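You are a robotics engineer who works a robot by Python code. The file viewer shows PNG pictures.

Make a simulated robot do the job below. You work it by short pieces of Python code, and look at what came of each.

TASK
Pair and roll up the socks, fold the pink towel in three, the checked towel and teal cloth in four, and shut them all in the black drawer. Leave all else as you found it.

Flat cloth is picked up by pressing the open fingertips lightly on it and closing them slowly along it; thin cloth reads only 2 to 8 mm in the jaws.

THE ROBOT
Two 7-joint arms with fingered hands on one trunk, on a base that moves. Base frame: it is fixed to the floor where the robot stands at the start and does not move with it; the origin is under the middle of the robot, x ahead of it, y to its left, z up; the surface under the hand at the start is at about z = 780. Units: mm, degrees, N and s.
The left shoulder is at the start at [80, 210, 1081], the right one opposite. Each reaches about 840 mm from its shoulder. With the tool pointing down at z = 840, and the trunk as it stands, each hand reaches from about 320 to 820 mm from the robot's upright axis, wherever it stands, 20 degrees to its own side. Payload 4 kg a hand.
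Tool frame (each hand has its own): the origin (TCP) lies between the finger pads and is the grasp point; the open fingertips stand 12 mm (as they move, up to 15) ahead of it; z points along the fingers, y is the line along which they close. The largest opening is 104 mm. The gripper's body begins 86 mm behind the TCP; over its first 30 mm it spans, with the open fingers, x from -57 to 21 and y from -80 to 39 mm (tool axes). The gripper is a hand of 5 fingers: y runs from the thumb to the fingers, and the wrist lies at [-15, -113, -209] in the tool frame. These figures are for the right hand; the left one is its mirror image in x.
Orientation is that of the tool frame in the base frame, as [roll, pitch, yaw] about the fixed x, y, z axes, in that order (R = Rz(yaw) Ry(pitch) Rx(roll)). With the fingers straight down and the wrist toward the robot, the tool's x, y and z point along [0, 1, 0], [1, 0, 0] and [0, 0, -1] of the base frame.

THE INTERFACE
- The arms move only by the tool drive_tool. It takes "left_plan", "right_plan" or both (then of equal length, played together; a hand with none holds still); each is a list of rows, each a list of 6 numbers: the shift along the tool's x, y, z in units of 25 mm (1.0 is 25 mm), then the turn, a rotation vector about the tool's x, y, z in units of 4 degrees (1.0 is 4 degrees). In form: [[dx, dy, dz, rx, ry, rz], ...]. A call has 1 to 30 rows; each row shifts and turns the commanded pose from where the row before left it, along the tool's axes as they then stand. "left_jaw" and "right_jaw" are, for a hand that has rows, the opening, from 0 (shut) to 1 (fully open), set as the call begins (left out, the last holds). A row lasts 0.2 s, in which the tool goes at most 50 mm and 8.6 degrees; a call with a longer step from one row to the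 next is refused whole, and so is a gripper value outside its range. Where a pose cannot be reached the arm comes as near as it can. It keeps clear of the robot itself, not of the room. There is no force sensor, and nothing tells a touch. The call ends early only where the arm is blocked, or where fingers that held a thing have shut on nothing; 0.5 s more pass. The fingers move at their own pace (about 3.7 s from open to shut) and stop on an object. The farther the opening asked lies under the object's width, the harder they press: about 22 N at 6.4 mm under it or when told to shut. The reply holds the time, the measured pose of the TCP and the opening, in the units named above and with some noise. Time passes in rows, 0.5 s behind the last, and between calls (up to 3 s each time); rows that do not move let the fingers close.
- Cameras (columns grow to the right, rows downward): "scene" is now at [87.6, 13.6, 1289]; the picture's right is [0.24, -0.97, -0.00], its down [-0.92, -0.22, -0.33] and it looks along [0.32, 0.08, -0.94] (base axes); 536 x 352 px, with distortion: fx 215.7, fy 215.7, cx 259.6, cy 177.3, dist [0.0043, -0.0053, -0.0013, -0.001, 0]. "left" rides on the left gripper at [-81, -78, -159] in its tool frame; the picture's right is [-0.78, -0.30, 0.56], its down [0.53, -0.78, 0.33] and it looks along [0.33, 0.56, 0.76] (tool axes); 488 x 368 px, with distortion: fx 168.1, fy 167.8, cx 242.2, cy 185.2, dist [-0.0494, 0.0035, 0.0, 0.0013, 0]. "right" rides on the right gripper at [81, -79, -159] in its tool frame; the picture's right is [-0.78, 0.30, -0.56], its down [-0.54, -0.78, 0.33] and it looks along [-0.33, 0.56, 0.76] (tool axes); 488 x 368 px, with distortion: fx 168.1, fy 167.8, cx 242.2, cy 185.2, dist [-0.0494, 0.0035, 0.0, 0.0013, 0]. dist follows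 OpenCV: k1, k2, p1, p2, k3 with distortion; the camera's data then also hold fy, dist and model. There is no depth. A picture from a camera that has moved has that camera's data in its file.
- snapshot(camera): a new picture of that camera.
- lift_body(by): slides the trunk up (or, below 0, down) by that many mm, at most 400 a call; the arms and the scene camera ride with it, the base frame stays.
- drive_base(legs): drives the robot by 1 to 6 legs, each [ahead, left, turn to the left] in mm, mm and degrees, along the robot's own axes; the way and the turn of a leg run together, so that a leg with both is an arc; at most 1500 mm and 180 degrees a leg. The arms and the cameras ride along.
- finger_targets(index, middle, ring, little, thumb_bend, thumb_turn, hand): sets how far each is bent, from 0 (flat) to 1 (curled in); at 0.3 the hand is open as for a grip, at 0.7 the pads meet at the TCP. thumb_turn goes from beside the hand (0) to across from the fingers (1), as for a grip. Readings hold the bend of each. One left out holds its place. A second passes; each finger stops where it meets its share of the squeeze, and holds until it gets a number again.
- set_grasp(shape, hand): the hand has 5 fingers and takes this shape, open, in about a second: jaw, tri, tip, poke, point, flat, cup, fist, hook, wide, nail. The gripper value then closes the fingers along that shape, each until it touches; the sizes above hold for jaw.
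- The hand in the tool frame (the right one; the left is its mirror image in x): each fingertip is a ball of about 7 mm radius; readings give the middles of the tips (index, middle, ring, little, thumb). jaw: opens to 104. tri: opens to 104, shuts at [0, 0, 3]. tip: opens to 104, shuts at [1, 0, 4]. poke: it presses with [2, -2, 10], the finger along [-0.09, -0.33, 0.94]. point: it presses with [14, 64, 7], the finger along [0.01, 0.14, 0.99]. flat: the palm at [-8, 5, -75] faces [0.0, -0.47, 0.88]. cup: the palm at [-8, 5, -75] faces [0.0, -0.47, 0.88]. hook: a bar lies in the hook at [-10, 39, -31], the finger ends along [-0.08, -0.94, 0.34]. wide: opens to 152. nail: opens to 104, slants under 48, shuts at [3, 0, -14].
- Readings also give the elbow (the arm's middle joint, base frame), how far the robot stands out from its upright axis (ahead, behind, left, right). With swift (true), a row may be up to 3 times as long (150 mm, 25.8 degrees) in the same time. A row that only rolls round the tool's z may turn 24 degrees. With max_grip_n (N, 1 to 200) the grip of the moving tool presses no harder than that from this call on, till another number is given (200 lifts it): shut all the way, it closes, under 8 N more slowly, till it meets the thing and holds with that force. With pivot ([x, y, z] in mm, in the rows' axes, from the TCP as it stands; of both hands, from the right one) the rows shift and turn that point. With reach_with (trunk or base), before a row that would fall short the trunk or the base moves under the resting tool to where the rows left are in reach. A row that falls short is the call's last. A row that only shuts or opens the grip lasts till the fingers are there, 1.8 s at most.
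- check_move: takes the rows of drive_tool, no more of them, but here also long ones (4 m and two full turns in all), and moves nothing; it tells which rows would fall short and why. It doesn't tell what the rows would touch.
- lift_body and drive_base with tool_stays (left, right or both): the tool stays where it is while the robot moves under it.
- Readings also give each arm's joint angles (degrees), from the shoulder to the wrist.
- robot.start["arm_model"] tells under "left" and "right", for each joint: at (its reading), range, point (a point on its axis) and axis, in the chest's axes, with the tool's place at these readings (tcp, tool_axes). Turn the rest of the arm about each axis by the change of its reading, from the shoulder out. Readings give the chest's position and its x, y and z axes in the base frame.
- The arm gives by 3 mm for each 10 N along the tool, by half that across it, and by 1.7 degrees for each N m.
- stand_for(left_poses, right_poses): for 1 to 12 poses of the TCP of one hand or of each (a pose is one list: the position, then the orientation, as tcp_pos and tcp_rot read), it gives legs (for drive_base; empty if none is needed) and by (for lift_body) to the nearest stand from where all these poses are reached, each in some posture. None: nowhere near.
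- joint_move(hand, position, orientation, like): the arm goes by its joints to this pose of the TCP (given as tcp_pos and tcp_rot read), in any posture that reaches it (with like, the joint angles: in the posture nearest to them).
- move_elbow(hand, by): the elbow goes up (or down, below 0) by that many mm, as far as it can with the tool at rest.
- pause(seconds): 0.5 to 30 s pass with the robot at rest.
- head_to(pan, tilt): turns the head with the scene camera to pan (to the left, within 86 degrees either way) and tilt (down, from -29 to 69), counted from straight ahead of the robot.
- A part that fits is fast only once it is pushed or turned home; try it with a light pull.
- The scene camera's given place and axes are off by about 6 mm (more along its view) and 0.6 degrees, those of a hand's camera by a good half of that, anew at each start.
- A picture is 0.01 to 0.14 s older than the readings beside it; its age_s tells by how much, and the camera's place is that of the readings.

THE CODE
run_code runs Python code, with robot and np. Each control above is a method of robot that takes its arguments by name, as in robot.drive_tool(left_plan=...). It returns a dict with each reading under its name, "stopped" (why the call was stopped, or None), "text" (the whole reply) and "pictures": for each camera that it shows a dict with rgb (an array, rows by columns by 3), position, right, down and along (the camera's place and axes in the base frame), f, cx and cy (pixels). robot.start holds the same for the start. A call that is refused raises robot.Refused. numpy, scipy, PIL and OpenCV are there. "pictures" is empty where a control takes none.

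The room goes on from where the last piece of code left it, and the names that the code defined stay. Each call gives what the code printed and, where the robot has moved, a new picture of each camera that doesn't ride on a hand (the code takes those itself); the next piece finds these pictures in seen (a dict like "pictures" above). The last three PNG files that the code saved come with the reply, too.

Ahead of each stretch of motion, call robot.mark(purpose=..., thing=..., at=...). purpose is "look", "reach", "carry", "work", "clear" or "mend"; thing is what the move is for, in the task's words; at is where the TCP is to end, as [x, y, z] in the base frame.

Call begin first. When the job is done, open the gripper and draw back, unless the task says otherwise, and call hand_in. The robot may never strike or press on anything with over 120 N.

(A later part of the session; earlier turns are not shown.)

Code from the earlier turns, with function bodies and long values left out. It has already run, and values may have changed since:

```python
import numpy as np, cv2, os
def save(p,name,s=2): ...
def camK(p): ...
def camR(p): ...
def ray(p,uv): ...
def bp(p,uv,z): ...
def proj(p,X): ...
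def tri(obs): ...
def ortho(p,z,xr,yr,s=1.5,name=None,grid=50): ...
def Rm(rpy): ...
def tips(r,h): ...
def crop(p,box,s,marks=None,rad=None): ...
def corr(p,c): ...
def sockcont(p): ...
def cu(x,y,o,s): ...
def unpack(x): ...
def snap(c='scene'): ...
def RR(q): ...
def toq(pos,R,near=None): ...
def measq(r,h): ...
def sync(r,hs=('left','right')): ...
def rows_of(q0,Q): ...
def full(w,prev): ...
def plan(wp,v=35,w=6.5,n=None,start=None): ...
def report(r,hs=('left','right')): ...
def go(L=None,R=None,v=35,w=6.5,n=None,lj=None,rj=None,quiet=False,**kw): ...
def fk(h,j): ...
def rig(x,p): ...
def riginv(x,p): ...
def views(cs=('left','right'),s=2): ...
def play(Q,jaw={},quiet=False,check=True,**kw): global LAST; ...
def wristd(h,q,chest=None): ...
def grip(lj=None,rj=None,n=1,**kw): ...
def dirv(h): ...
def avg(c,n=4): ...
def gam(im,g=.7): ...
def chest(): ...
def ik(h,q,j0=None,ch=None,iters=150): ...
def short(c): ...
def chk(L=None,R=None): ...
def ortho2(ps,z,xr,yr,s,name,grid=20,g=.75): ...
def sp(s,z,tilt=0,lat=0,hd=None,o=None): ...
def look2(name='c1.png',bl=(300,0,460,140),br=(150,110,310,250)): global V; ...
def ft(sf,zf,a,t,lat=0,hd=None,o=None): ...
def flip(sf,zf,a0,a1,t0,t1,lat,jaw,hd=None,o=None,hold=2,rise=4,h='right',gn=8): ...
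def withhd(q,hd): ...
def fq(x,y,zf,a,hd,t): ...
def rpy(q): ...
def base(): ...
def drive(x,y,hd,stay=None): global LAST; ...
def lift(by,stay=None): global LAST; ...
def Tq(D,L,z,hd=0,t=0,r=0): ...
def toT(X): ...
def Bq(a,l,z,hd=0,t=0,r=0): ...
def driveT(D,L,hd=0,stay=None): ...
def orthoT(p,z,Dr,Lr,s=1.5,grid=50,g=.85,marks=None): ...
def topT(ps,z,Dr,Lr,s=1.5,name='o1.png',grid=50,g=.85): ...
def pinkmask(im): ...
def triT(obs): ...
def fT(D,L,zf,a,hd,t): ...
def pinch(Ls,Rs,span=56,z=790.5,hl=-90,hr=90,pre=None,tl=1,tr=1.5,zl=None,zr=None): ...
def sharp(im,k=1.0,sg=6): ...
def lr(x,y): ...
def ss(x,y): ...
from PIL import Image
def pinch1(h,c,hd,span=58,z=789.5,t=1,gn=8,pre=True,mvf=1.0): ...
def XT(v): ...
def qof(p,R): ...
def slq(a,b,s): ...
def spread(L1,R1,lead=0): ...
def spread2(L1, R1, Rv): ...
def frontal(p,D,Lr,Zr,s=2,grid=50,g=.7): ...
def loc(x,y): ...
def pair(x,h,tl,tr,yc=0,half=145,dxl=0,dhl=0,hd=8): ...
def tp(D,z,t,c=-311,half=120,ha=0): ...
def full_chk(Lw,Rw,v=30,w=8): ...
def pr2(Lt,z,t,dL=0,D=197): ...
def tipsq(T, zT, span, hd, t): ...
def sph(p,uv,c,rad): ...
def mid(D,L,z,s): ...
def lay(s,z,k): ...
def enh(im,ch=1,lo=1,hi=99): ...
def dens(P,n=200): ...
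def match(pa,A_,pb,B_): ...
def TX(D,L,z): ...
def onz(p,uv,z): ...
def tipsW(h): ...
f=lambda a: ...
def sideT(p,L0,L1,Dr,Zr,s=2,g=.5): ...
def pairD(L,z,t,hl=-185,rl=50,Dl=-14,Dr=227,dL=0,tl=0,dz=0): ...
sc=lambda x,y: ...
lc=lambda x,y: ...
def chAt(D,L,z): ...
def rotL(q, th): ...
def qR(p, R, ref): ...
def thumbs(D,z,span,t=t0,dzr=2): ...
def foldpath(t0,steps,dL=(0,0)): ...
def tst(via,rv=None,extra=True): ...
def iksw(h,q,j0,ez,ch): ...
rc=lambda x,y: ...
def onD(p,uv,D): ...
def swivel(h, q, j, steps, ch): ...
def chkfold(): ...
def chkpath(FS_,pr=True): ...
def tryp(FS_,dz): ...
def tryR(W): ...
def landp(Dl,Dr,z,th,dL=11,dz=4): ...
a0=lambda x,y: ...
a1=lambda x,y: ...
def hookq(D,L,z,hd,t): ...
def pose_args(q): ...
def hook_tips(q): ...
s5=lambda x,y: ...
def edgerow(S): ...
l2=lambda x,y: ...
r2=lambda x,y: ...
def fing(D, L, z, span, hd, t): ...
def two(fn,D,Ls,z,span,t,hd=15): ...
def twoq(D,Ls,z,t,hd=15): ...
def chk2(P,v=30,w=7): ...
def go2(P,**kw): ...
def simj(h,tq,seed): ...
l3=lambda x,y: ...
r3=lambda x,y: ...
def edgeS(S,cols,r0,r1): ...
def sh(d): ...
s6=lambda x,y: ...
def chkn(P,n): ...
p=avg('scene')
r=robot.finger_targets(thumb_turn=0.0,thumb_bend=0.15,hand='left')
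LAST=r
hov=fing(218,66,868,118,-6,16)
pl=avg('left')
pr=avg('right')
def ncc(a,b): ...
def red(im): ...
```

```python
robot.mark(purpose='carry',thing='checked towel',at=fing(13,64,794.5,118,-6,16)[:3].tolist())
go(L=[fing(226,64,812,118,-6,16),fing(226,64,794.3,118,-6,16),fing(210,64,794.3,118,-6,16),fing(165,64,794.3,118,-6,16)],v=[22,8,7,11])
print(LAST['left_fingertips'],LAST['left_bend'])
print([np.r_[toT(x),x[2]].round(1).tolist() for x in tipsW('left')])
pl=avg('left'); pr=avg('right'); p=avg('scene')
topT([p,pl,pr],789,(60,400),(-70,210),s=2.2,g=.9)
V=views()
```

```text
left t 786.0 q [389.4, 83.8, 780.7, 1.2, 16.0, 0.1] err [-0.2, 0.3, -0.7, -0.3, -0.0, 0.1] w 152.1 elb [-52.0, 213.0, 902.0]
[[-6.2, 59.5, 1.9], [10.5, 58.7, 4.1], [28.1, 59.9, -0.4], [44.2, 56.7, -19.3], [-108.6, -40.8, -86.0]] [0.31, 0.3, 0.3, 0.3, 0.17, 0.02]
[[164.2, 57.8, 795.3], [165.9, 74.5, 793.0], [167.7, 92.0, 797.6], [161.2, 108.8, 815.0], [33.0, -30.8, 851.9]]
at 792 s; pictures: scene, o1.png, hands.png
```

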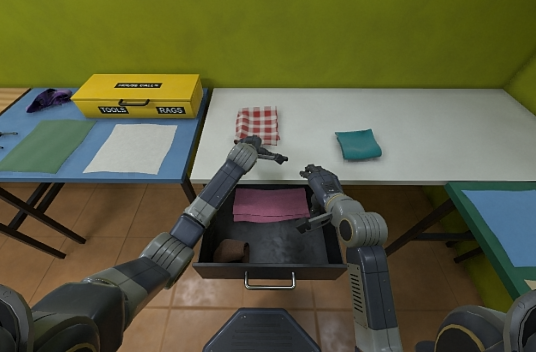

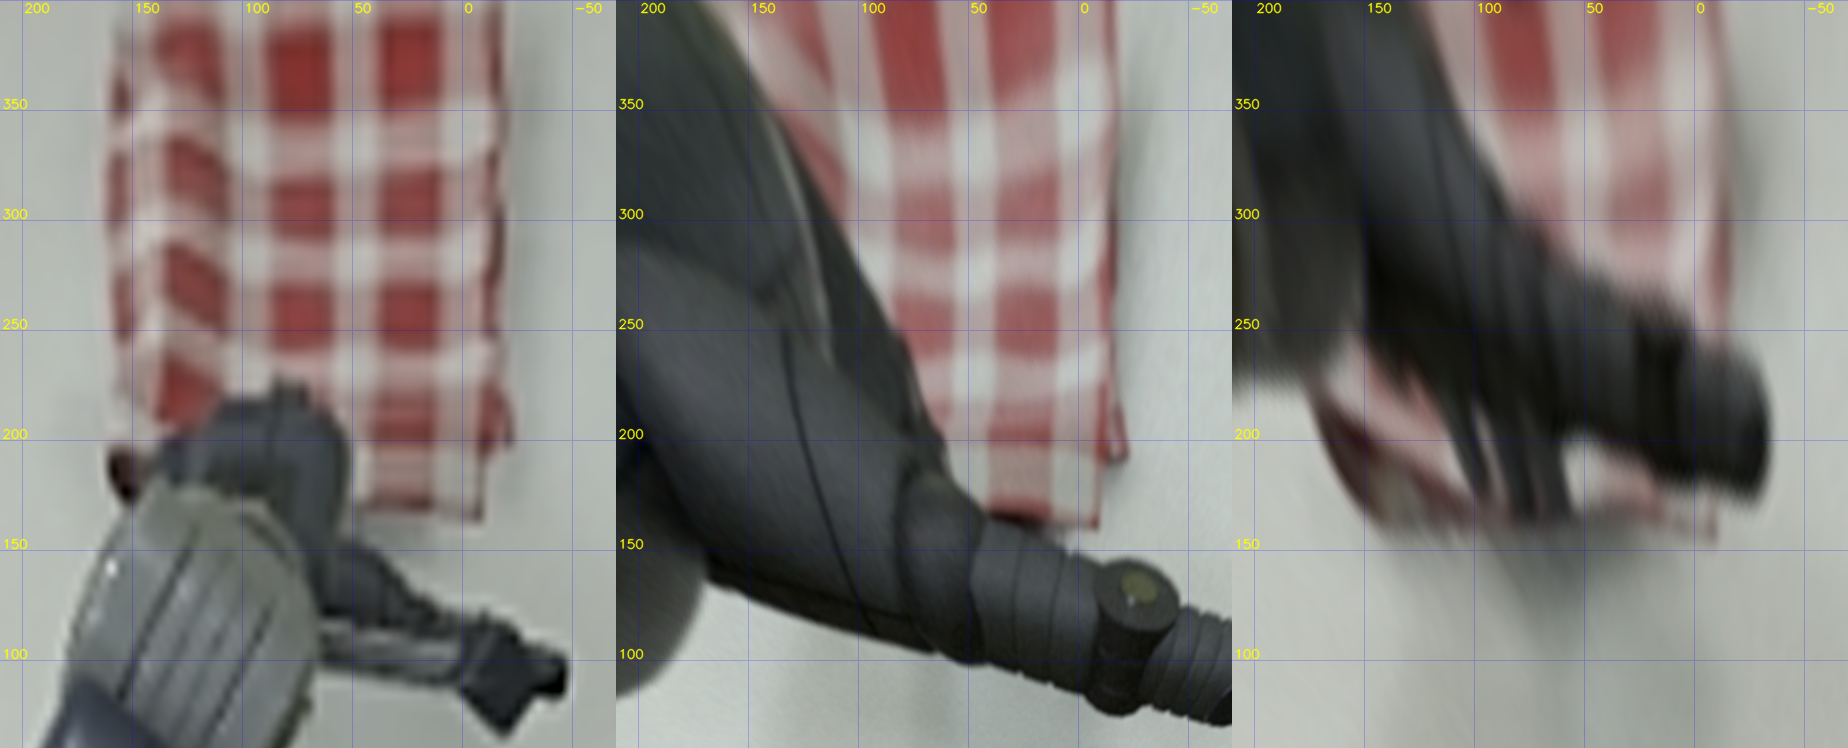

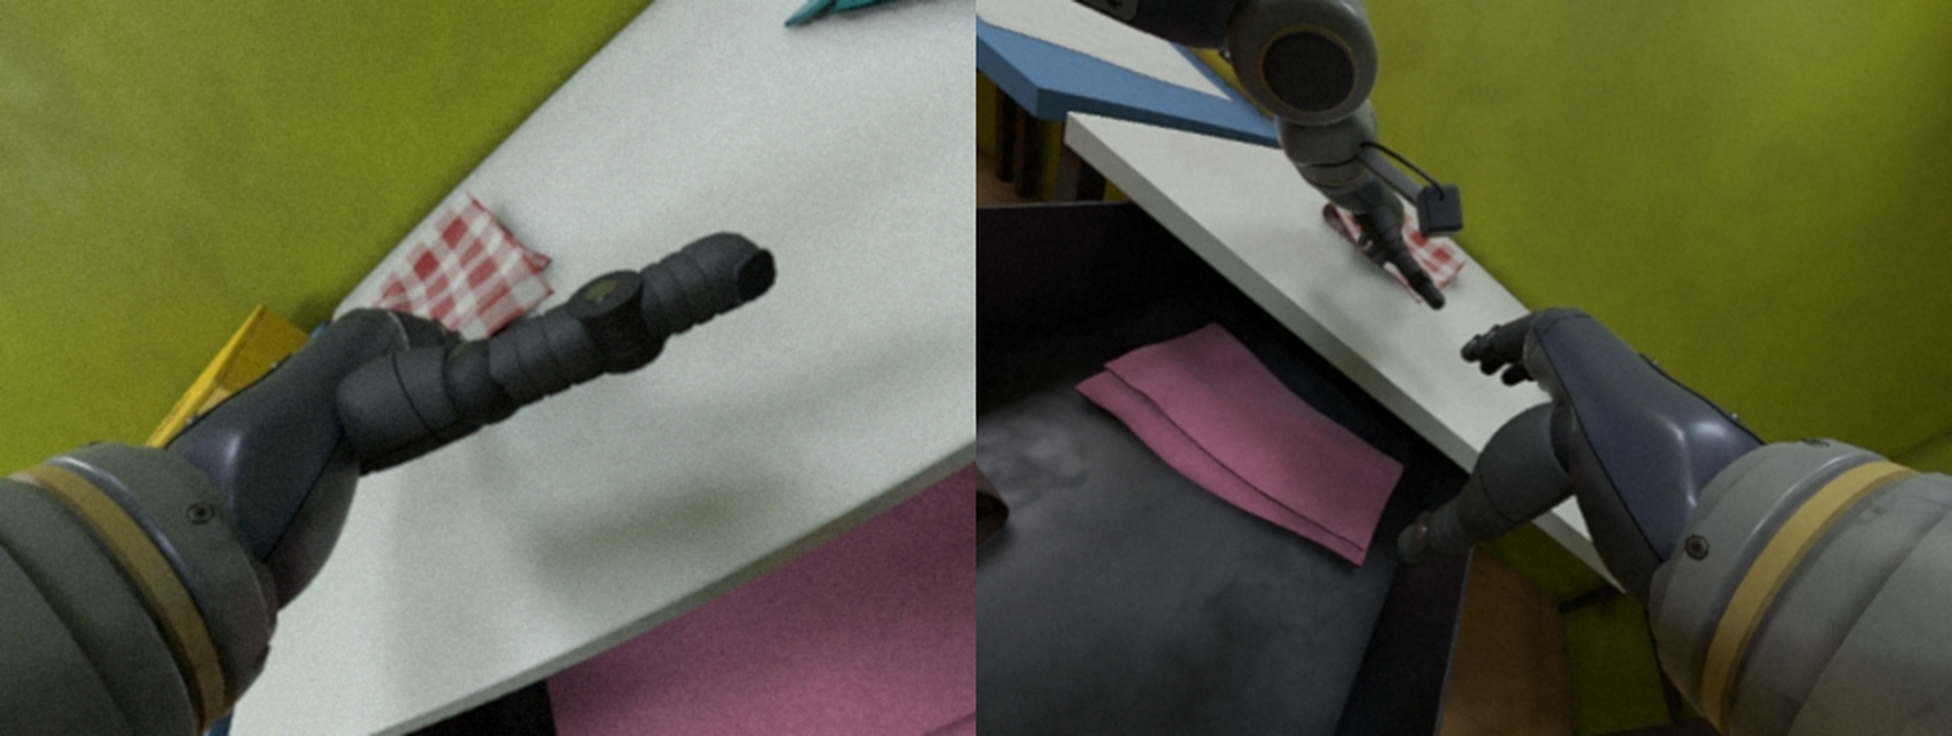

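```python
robot.mark(purpose='mend',thing='checked towel',at=fing(226,64,789.5,118,-6,16)[:3].tolist())
go(L=[fing(185,64,808,118,-6,16),fing(222,64,806,118,-6,16),fing(226,64,789.6,118,-6,16)],v=[14,18,7])
print(LAST['left_fingertips'],LAST['left_bend'])
print([np.r_[toT(x),x[2]].round(1).tolist() for x in tipsW('left')])
pl=avg('left'); pr=avg('right'); p=avg('scene')
topT([p,pl,pr],785,(120,430),(-70,210),s=2.2,g=.9)
```

```text
left t 794.7 q [450.2, 90.9, 777.1, 1.2, 16.2, 0.1] err [0.1, -0.5, 0.4, -0.3, 0.2, 0.1] w 152.1 elb [-4.0, 200.0, 943.0]
[[-6.2, 59.5, 1.9], [10.5, 58.7, 4.1], [28.1, 59.9, -0.4], [44.2, 56.7, -19.3], [-108.6, -40.8, -86.0]] [0.31, 0.3, 0.3, 0.3, 0.17, 0.02]
[[225.3, 57.0, 791.9], [227.0, 73.6, 789.6], [228.9, 91.1, 794.2], [222.3, 108.0, 811.5], [94.0, -31.7, 848.1]]
at 799 s; pictures: scene, o1.png
```

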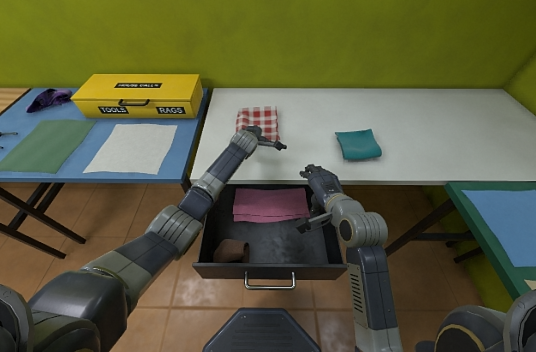

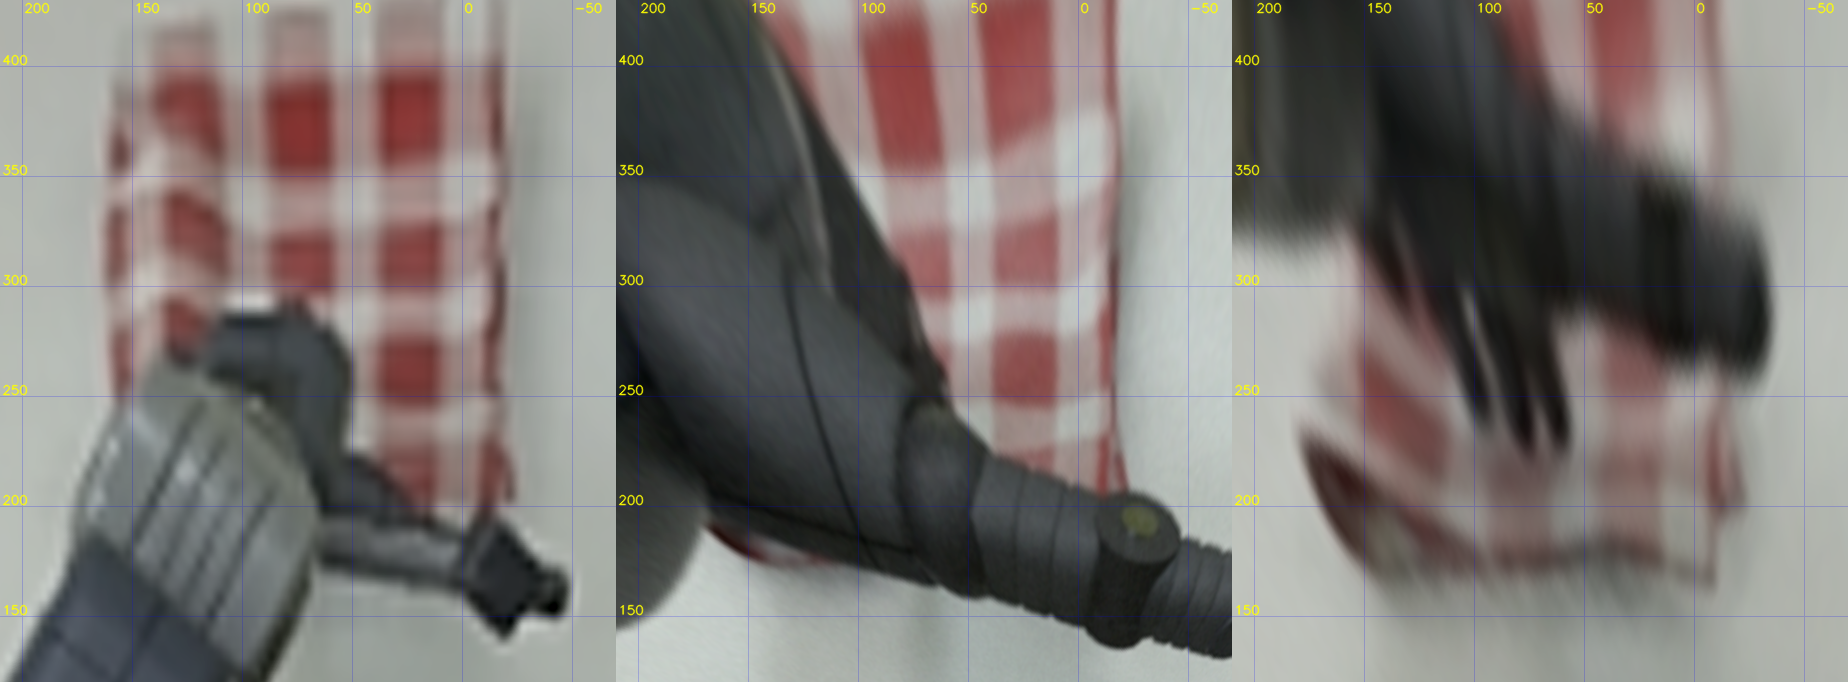

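```python
robot.mark(purpose='carry',thing='checked towel',at=fing(13,64,789,118,-6,16)[:3].tolist())
go(L=[fing(220,64,789.0,118,-6,16),fing(188,64,789.0,118,-6,16)],v=[5,8])
print([np.r_[toT(x),x[2]].round(1).tolist() for x in tipsW('left')])
pl=avg('left'); pr=avg('right'); p=avg('scene')
topT([p,pl,pr],785,(90,430),(-70,210),s=2.2,g=.9)
```

```text
left t 801.8 q [412.1, 86.3, 776.7, 1.2, 16.2, 0.1] err [-0.3, -0.2, 0.6, -0.3, 0.2, 0.1] w 152.1 elb [-35.0, 208.0, 914.0]
[[187.0, 57.4, 791.5], [190.0, 73.6, 789.5], [190.5, 91.5, 793.8], [183.8, 107.8, 811.9], [55.6, -31.2, 847.7]]
at 806 s; pictures: scene, o1.png
```

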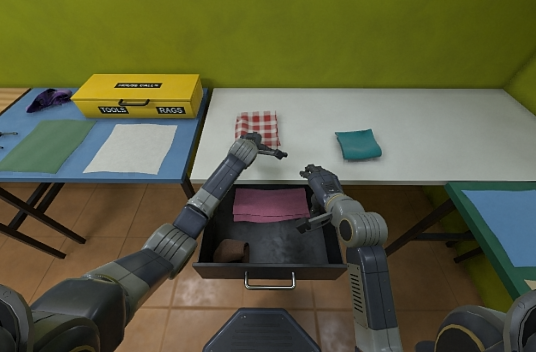

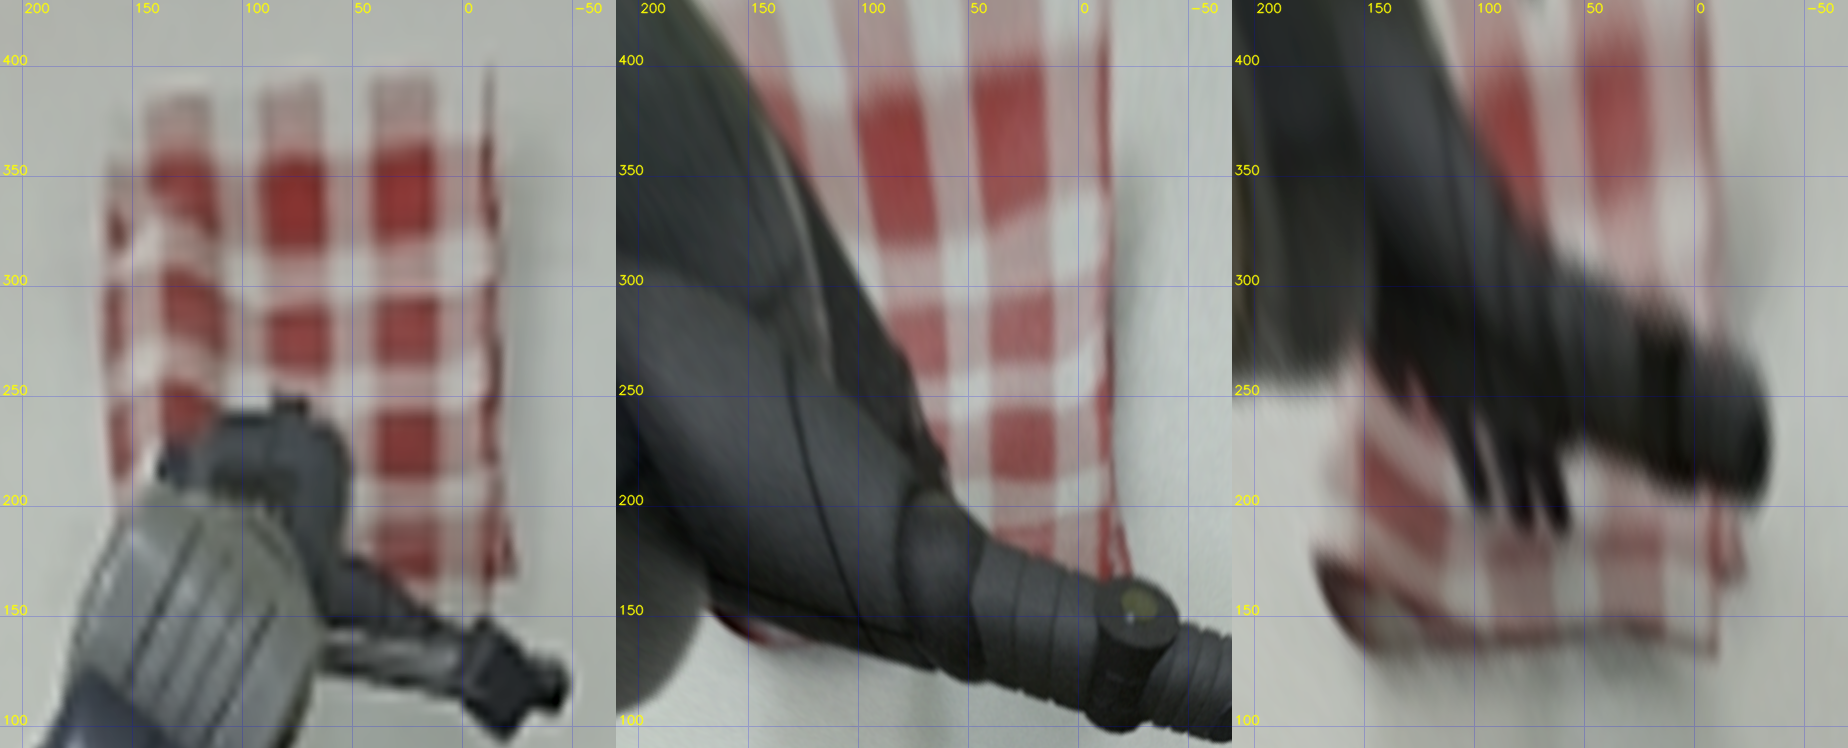

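```python
go(L=[fing(88,62,788.8,118,-6,16)],v=11)
print([np.r_[toT(x),x[2]].round(1).tolist() for x in tipsW('left')])
pl=avg('left'); pr=avg('right'); p=avg('scene')
topT([p,pl,pr],785,(-10,330),(-70,210),s=2.2,g=.9)
V=views()
```

```text
left t 811.2 q [314.0, 72.0, 776.5, 1.2, 16.2, 0.1] err [0.5, 0.6, 0.6, -0.3, 0.2, 0.1] w 152.1 elb [-115.0, 213.0, 867.0]
[[87.8, 56.0, 791.3], [90.8, 72.3, 789.3], [91.4, 90.1, 793.6], [84.6, 106.4, 811.7], [-43.5, -32.6, 847.5]]
at 817 s; pictures: scene, o1.png, hands.png
```

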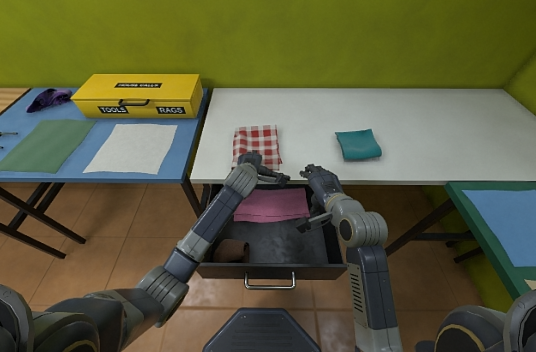

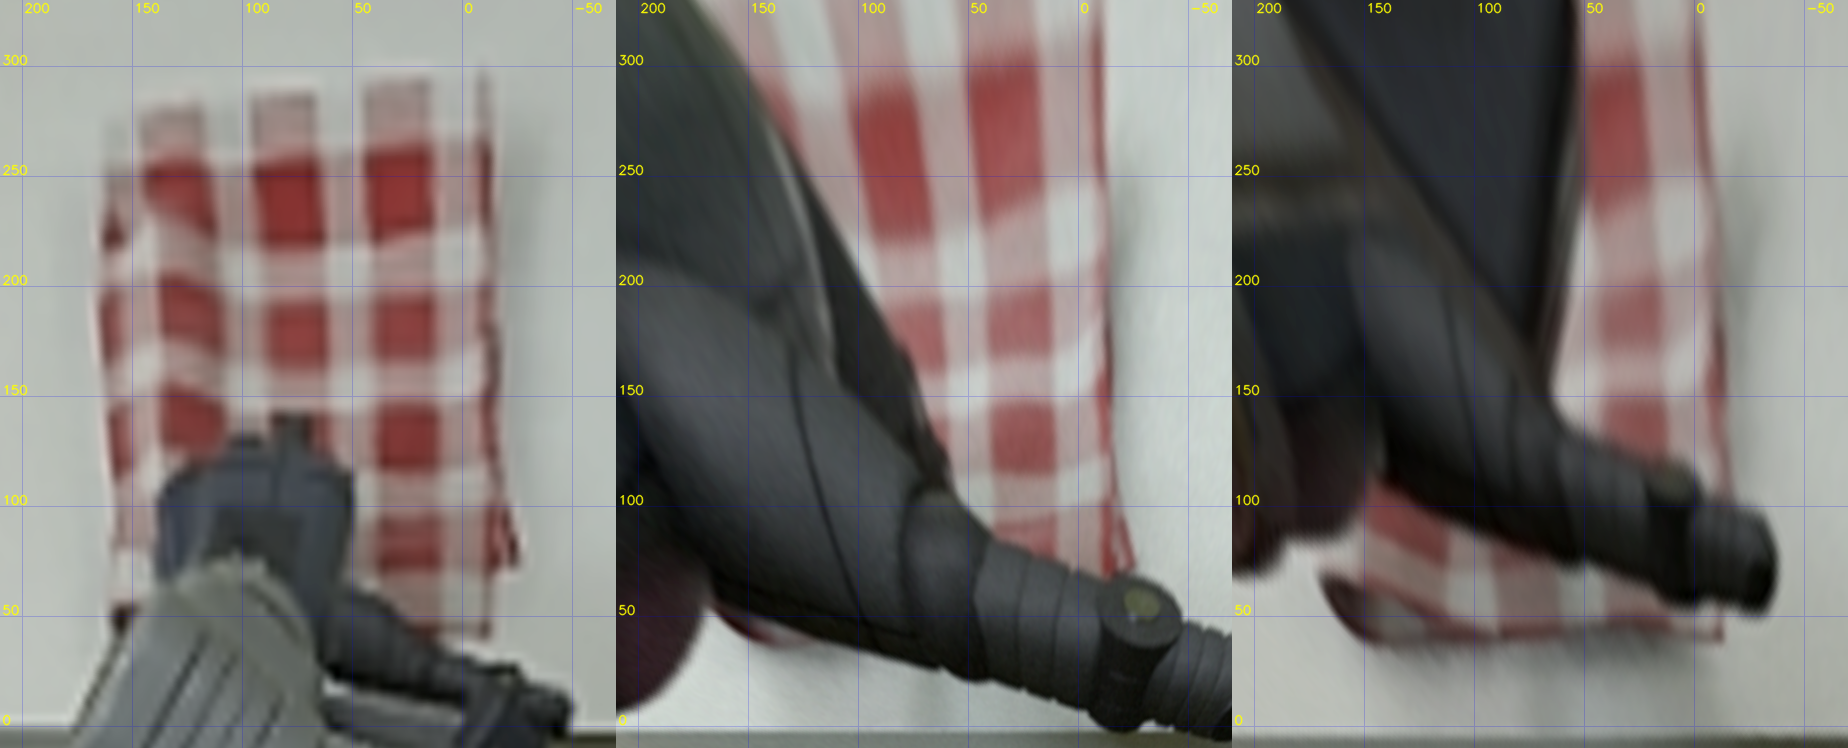

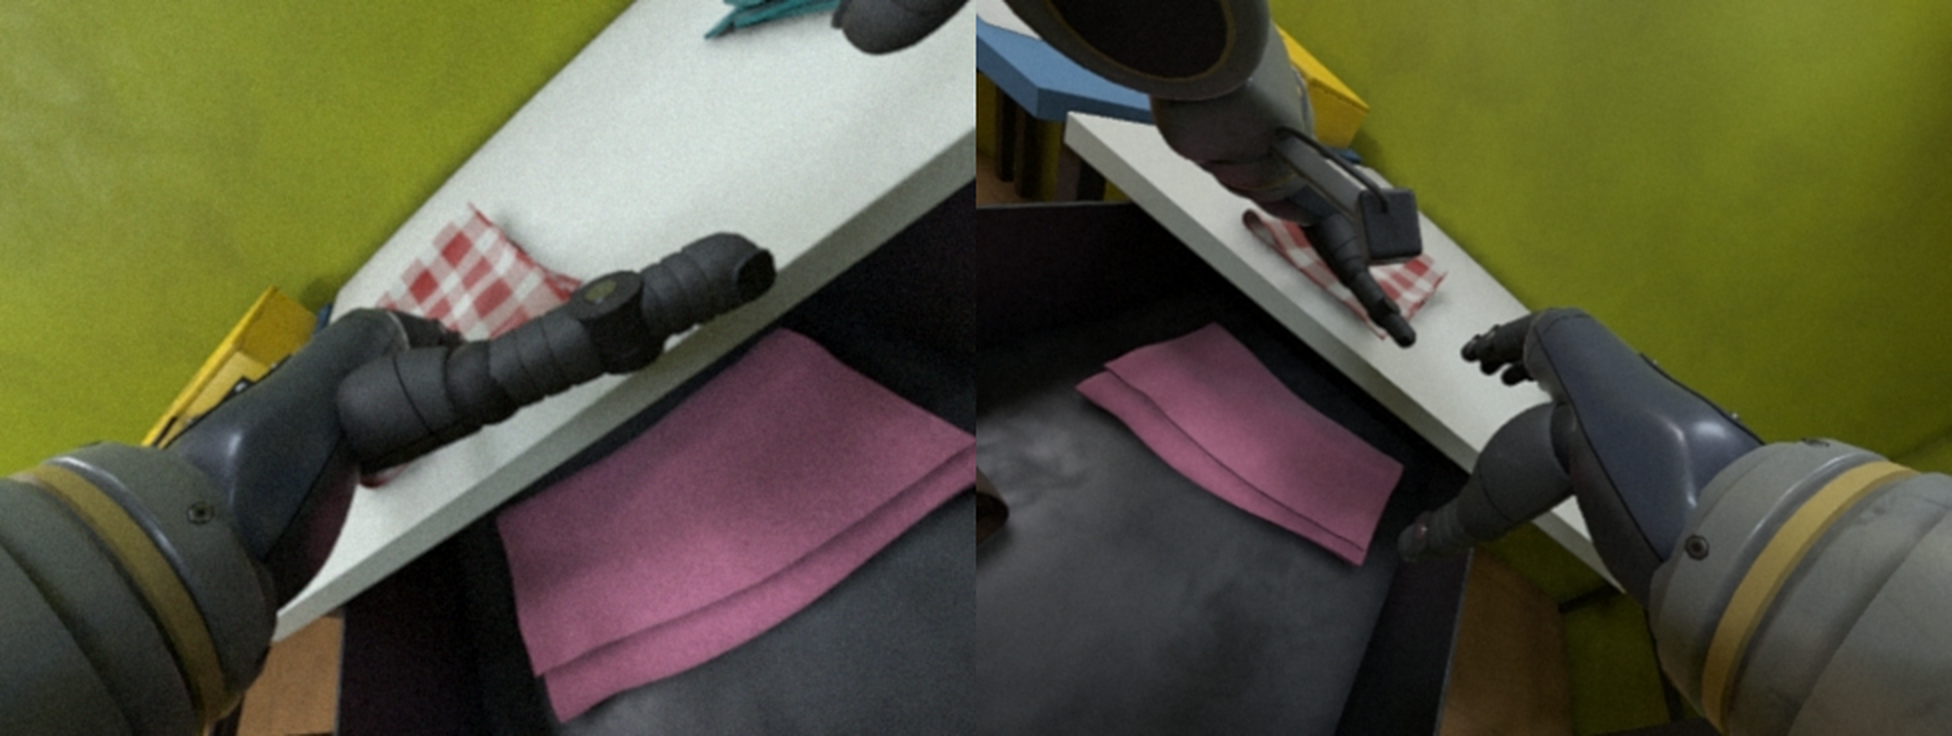

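```python
go(L=[fing(10,61,788.8,118,-6,16)],v=6.5,lj=1.0)
print(LAST['left_fingertips'],LAST['left_bend'])
print([np.r_[toT(x),x[2]].round(1).tolist() for x in tipsW('left')])
pl=avg('left'); pr=avg('right'); p=avg('scene')
topT([p,pl,pr],785,(-80,260),(-70,210),s=2.2,g=.9)
V=views()
```

```text
left t 822.6 q [237.3, 60.3, 776.5, 1.2, 16.3, 0.1] err [1.0, 0.0, 0.6, -0.3, 0.3, 0.1] w 100.7 elb [-183.0, 205.0, 848.0]
[[-6.2, 59.5, 1.9], [11.6, 58.6, 3.7], [28.1, 59.9, -0.4], [43.1, 56.0, -18.9], [0.9, -60.2, 1.7]] [0.31, 0.3, 0.3, 0.31, 0.3, 0.97]
[[10.2, 54.4, 791.4], [11.8, 72.1, 789.4], [13.8, 88.5, 793.7], [6.5, 104.4, 810.4], [-103.2, 74.1, 758.0]]
at 829 s; pictures: scene, o1.png, hands.png
```

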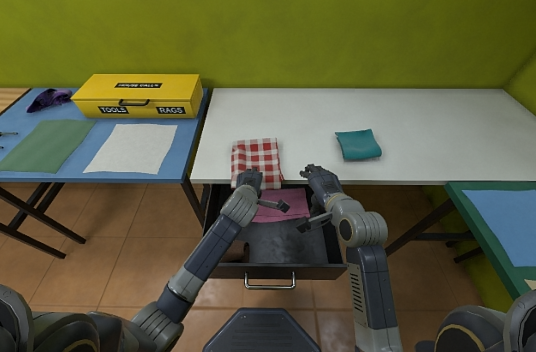

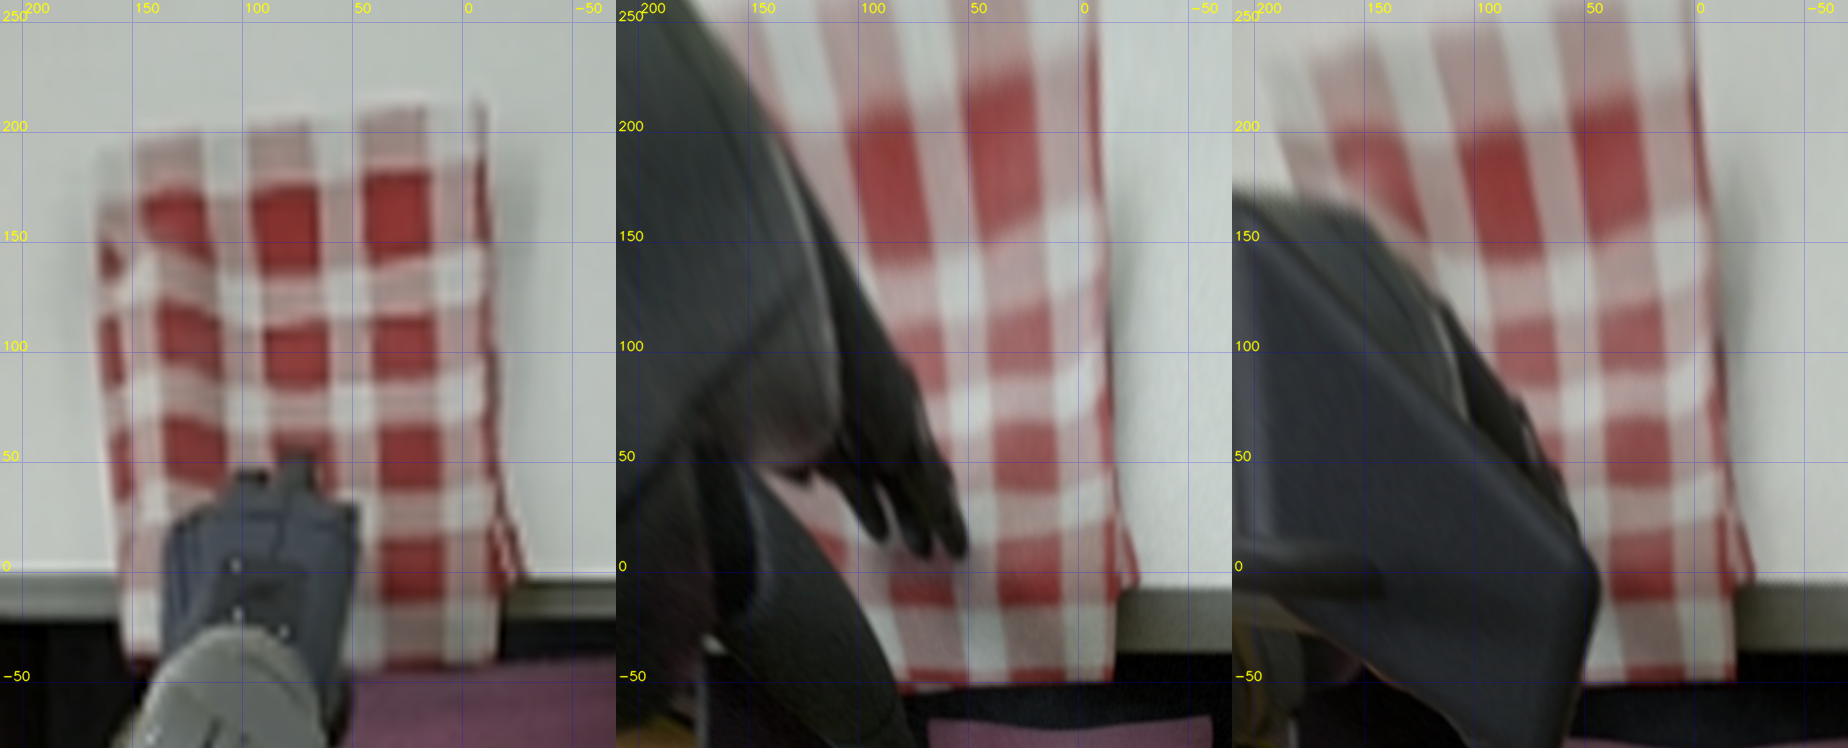

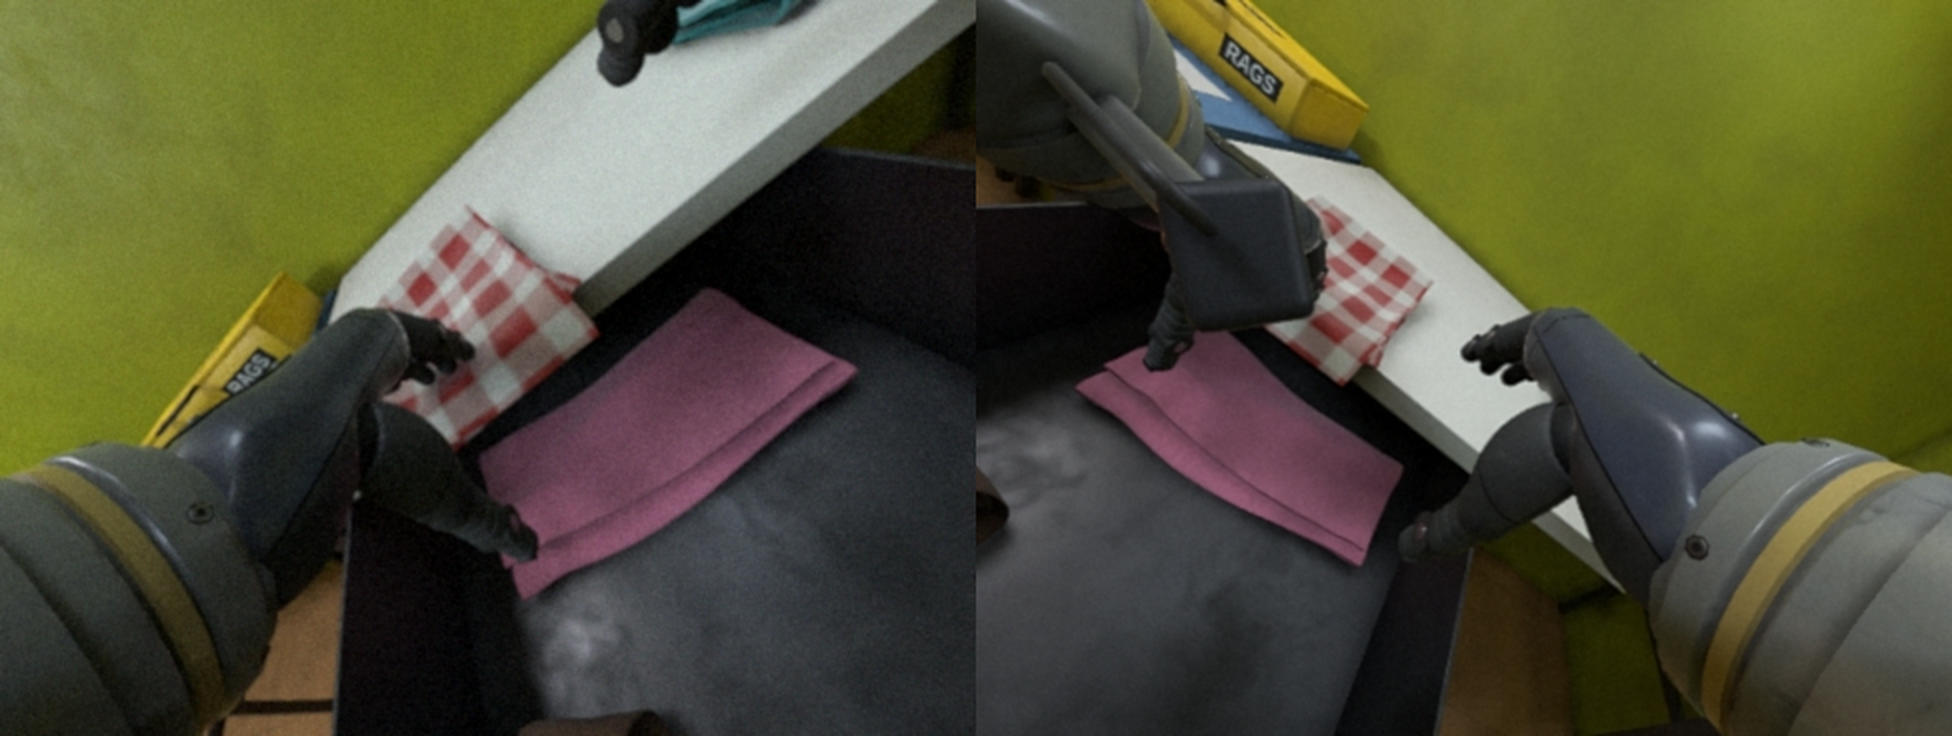

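```python
Lc=(121,19)
def pc(D,z,span,t,hd=22,Ls=None): 
    Ls=Ls or Lc
    return fing(D,Ls[0],z,span,-hd,t),fing(D,Ls[1],z,span,hd,t)
P=[(fing(9,68,812,118,-8,20),fing(-35,-62,858,118,14,30)),(fing(8,105,823,110,-17,38),fing(-8,-12,832,110,19,41)),pc(20,820,98,47),pc(36,808,86,47)]
print(chk2(P,18,6))
robot.mark(purpose='reach',thing='checked towel',at=P[-1][1][:3].tolist())
go2(P,v=[14,22,16,10],w=6,lj=72/104,rj=72/104)
for h in ('left','right'): print(h,[np.r_[toT(x),x[2]].round().tolist() for x in tipsW(h)], LAST[h+'_joint angles'])
V=views()
```

```text
10 ['every row is in reach']
True
left t 834.0 q [282.3, 132.6, 778.9, -14.5, 47.0, -0.4] err [1.3, -0.0, -0.0, 0.0, -0.0, -0.4] w 71.6 elb [-238.0, 189.0, 845.0]
right t 834.0 q [297.2, 9.0, 777.2, 29.9, 46.7, -0.4] err [-0.3, 1.2, -1.7, 0.4, -0.3, -0.4] w 72.9 elb [-175.0, -232.0, 845.0]
left [[35.0, 115.0, 807.0], [41.0, 131.0, 807.0], [46.0, 148.0, 810.0], [43.0, 165.0, 820.0], [-18.0, 143.0, 744.0]] [3.3, 1.4, -7.6, 83.7, 86.3, -17.9, -87.6]
right [[34.0, 26.0, 806.0], [41.0, 11.0, 807.0], [45.0, -6.0, 810.0], [42.0, -23.0, 820.0], [-20.0, -3.0, 743.0]] [-4.3, 2.8, -10.8, 82.4, 79.3, -7.2, -79.8]
at 834 s; pictures: scene, hands.png
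```

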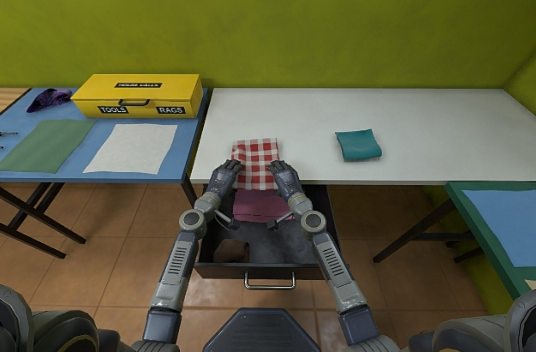

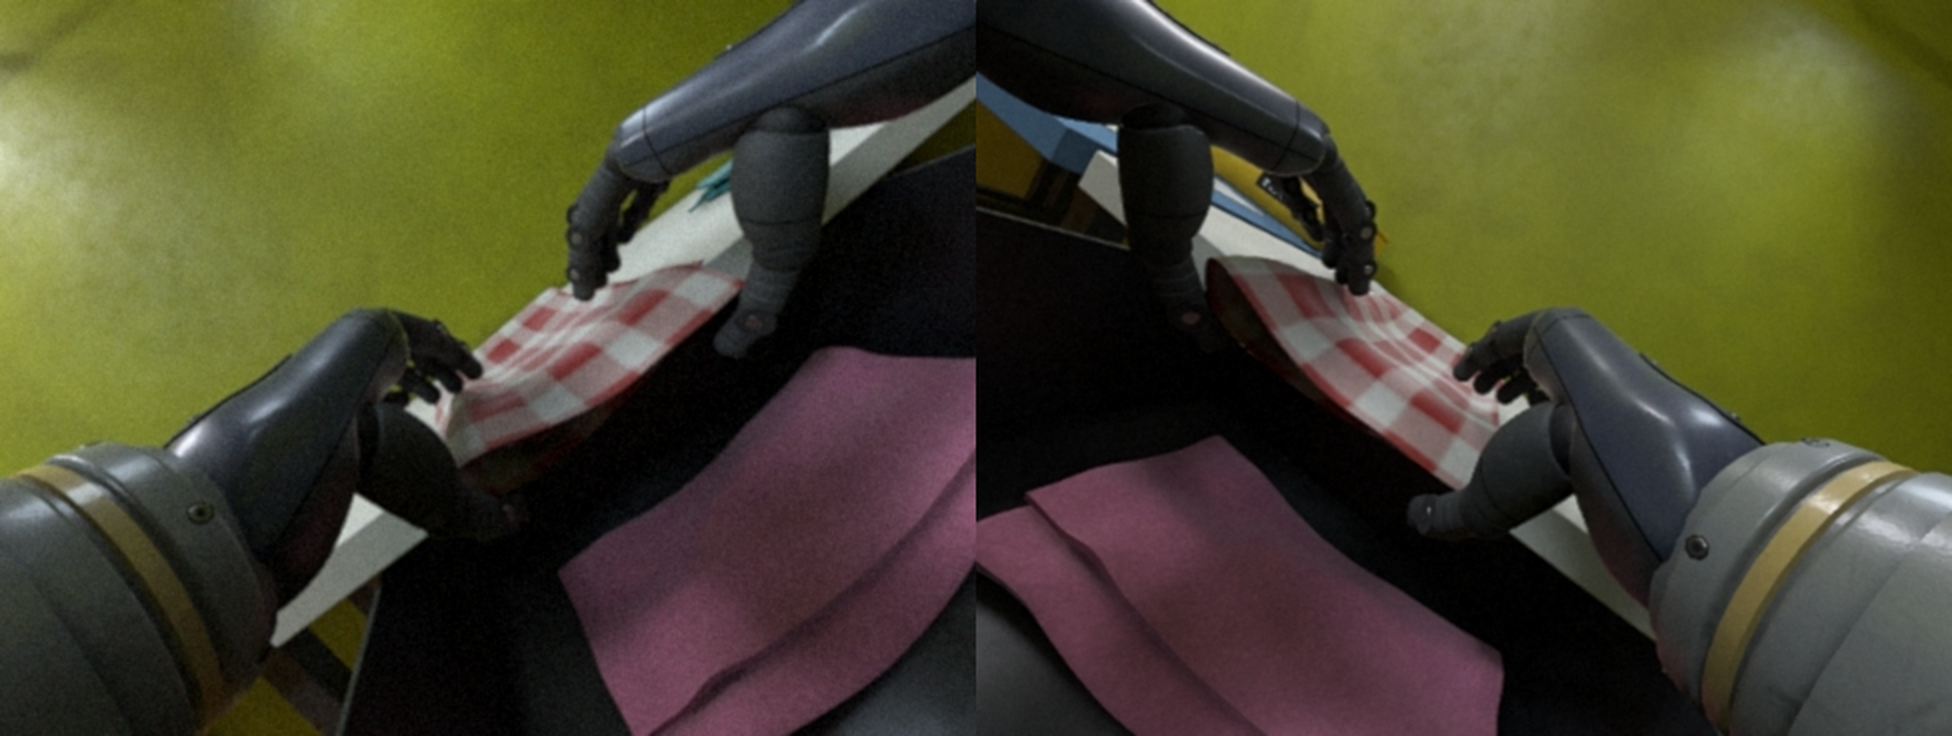

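```python
pl=avg('left'); pr=avg('right')
def cr(p,x0,x1,y0,y1,s,g): return cv2.resize(gam(p['rgb'][y0:y1,x0:x1],g),None,fx=s,fy=s,interpolation=cv2.INTER_CUBIC)
Image.fromarray(np.hstack([cr(pl,205,400,115,285,5,.45),cr(pr,85,280,115,285,5,.45)])).save('c.png')
```

```text
at 834 s; pictures: c.png
```

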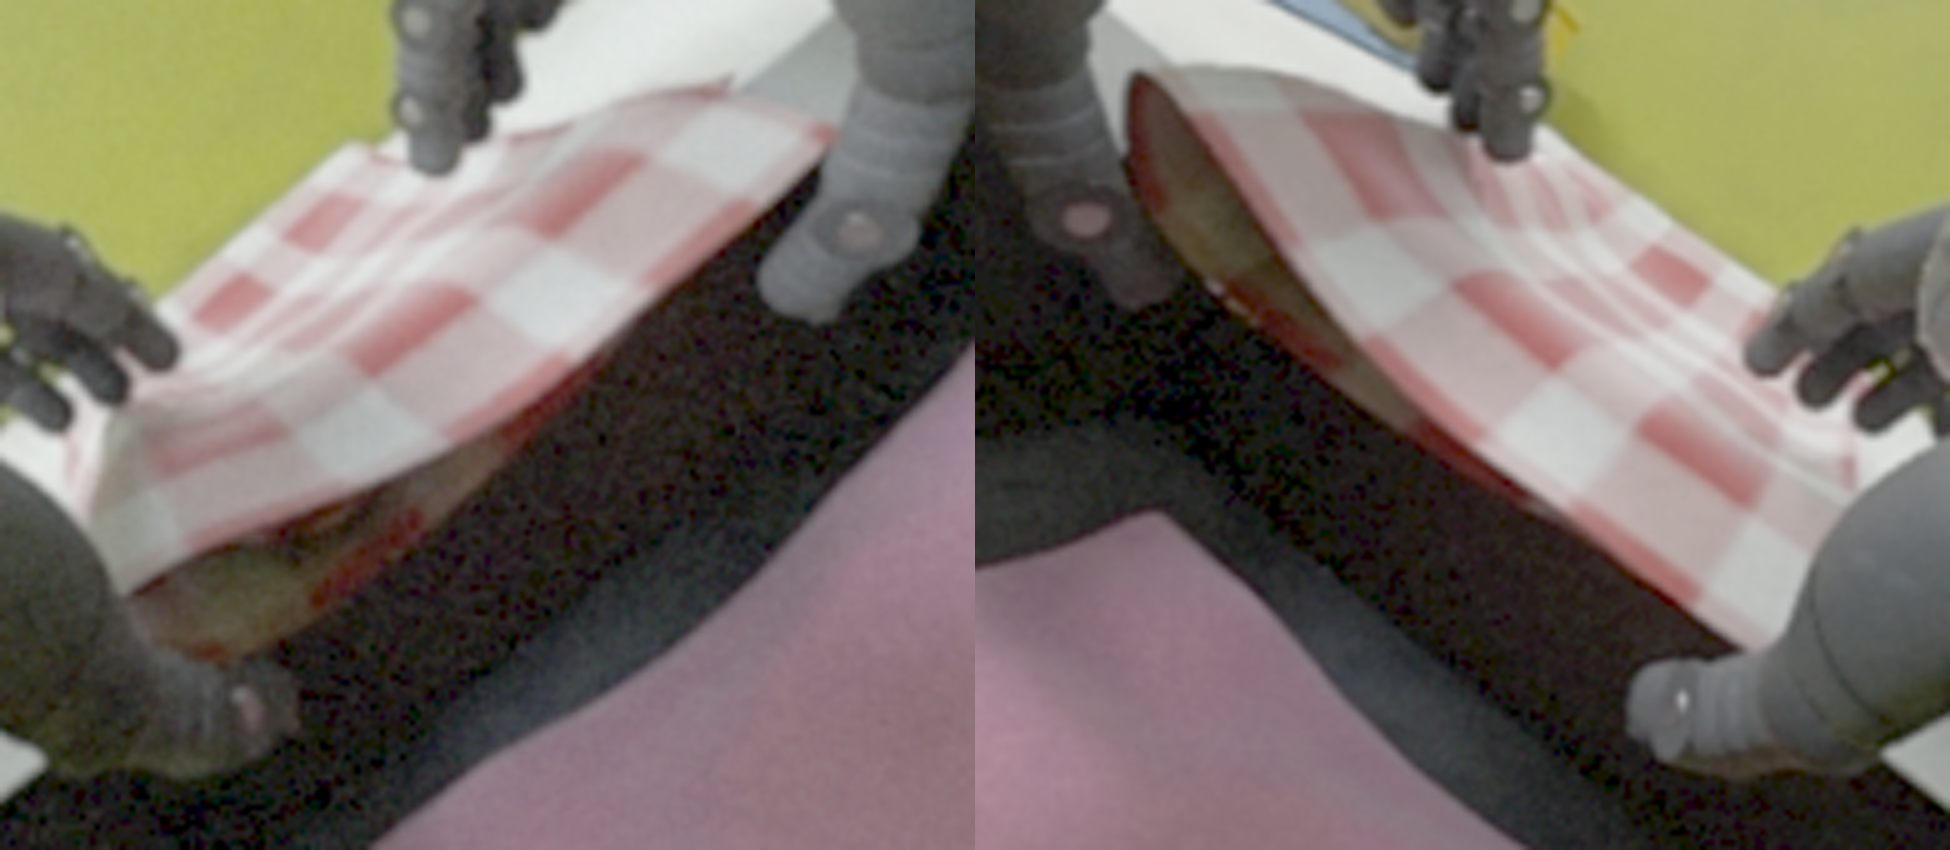

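```python
robot.mark(purpose='reach',thing='checked towel',at=pc(3,789.3,19,48)[1][:3].tolist())
go2([pc(33,797,72,46),pc(30,789.3,58,45)],n=6,lj=44/104,rj=44/104,max_grip_n=8)
for h in ('left','right'): print(h,[np.r_[toT(x),x[2]].round().tolist() for x in tipsW(h)])
go2([pc(17,789.2,39,45.5)],n=4,lj=25/104,rj=25/104)
for h in ('left','right'): print(h,[np.r_[toT(x),x[2]].round().tolist() for x in tipsW(h)])
pl=avg('left'); pr=avg('right')
Image.fromarray(np.hstack([cr(pl,205,400,105,275,5,.55),cr(pr,85,280,105,275,5,.55)])).save('c.png')
```

```text
left t 835.7 q [284.5, 130.5, 773.5, -14.4, 45.2, -0.1] err [0.8, 0.9, 2.2, 0.1, 0.2, -0.1] w 38.0 elb [-234.0, 190.0, 845.0]
right t 835.7 q [299.8, 12.3, 774.2, 29.7, 45.7, -0.4] err [0.5, 0.9, 2.9, 0.2, 0.7, -0.4] w 38.0 elb [-170.0, -231.0, 845.0]
left [[26.0, 118.0, 789.0], [32.0, 134.0, 790.0], [34.0, 151.0, 789.0], [33.0, 167.0, 797.0], [-5.0, 136.0, 755.0]]
right [[26.0, 24.0, 789.0], [33.0, 9.0, 790.0], [35.0, -9.0, 790.0], [31.0, -26.0, 799.0], [-7.0, 5.0, 755.0]]
left t 837.2 q [278.1, 126.2, 778.5, -14.4, 45.3, -0.1] err [0.7, -0.0, 0.8, 0.1, -0.2, -0.1] w 24.8 elb [-241.0, 189.0, 845.0]
right t 837.2 q [293.0, 14.1, 779.3, 29.6, 45.6, -0.3] err [0.7, 1.0, 1.6, 0.1, 0.1, -0.3] w 25.7 elb [-176.0, -232.0, 845.0]
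left [[15.0, 116.0, 788.0], [22.0, 132.0, 790.0], [23.0, 149.0, 789.0], [22.0, 166.0, 800.0], [-5.0, 128.0, 769.0]]
right [[15.0, 25.0, 790.0], [21.0, 10.0, 791.0], [24.0, -8.0, 791.0], [22.0, -25.0, 801.0], [-6.0, 12.0, 770.0]]
at 838 s; pictures: scene, c.png
```

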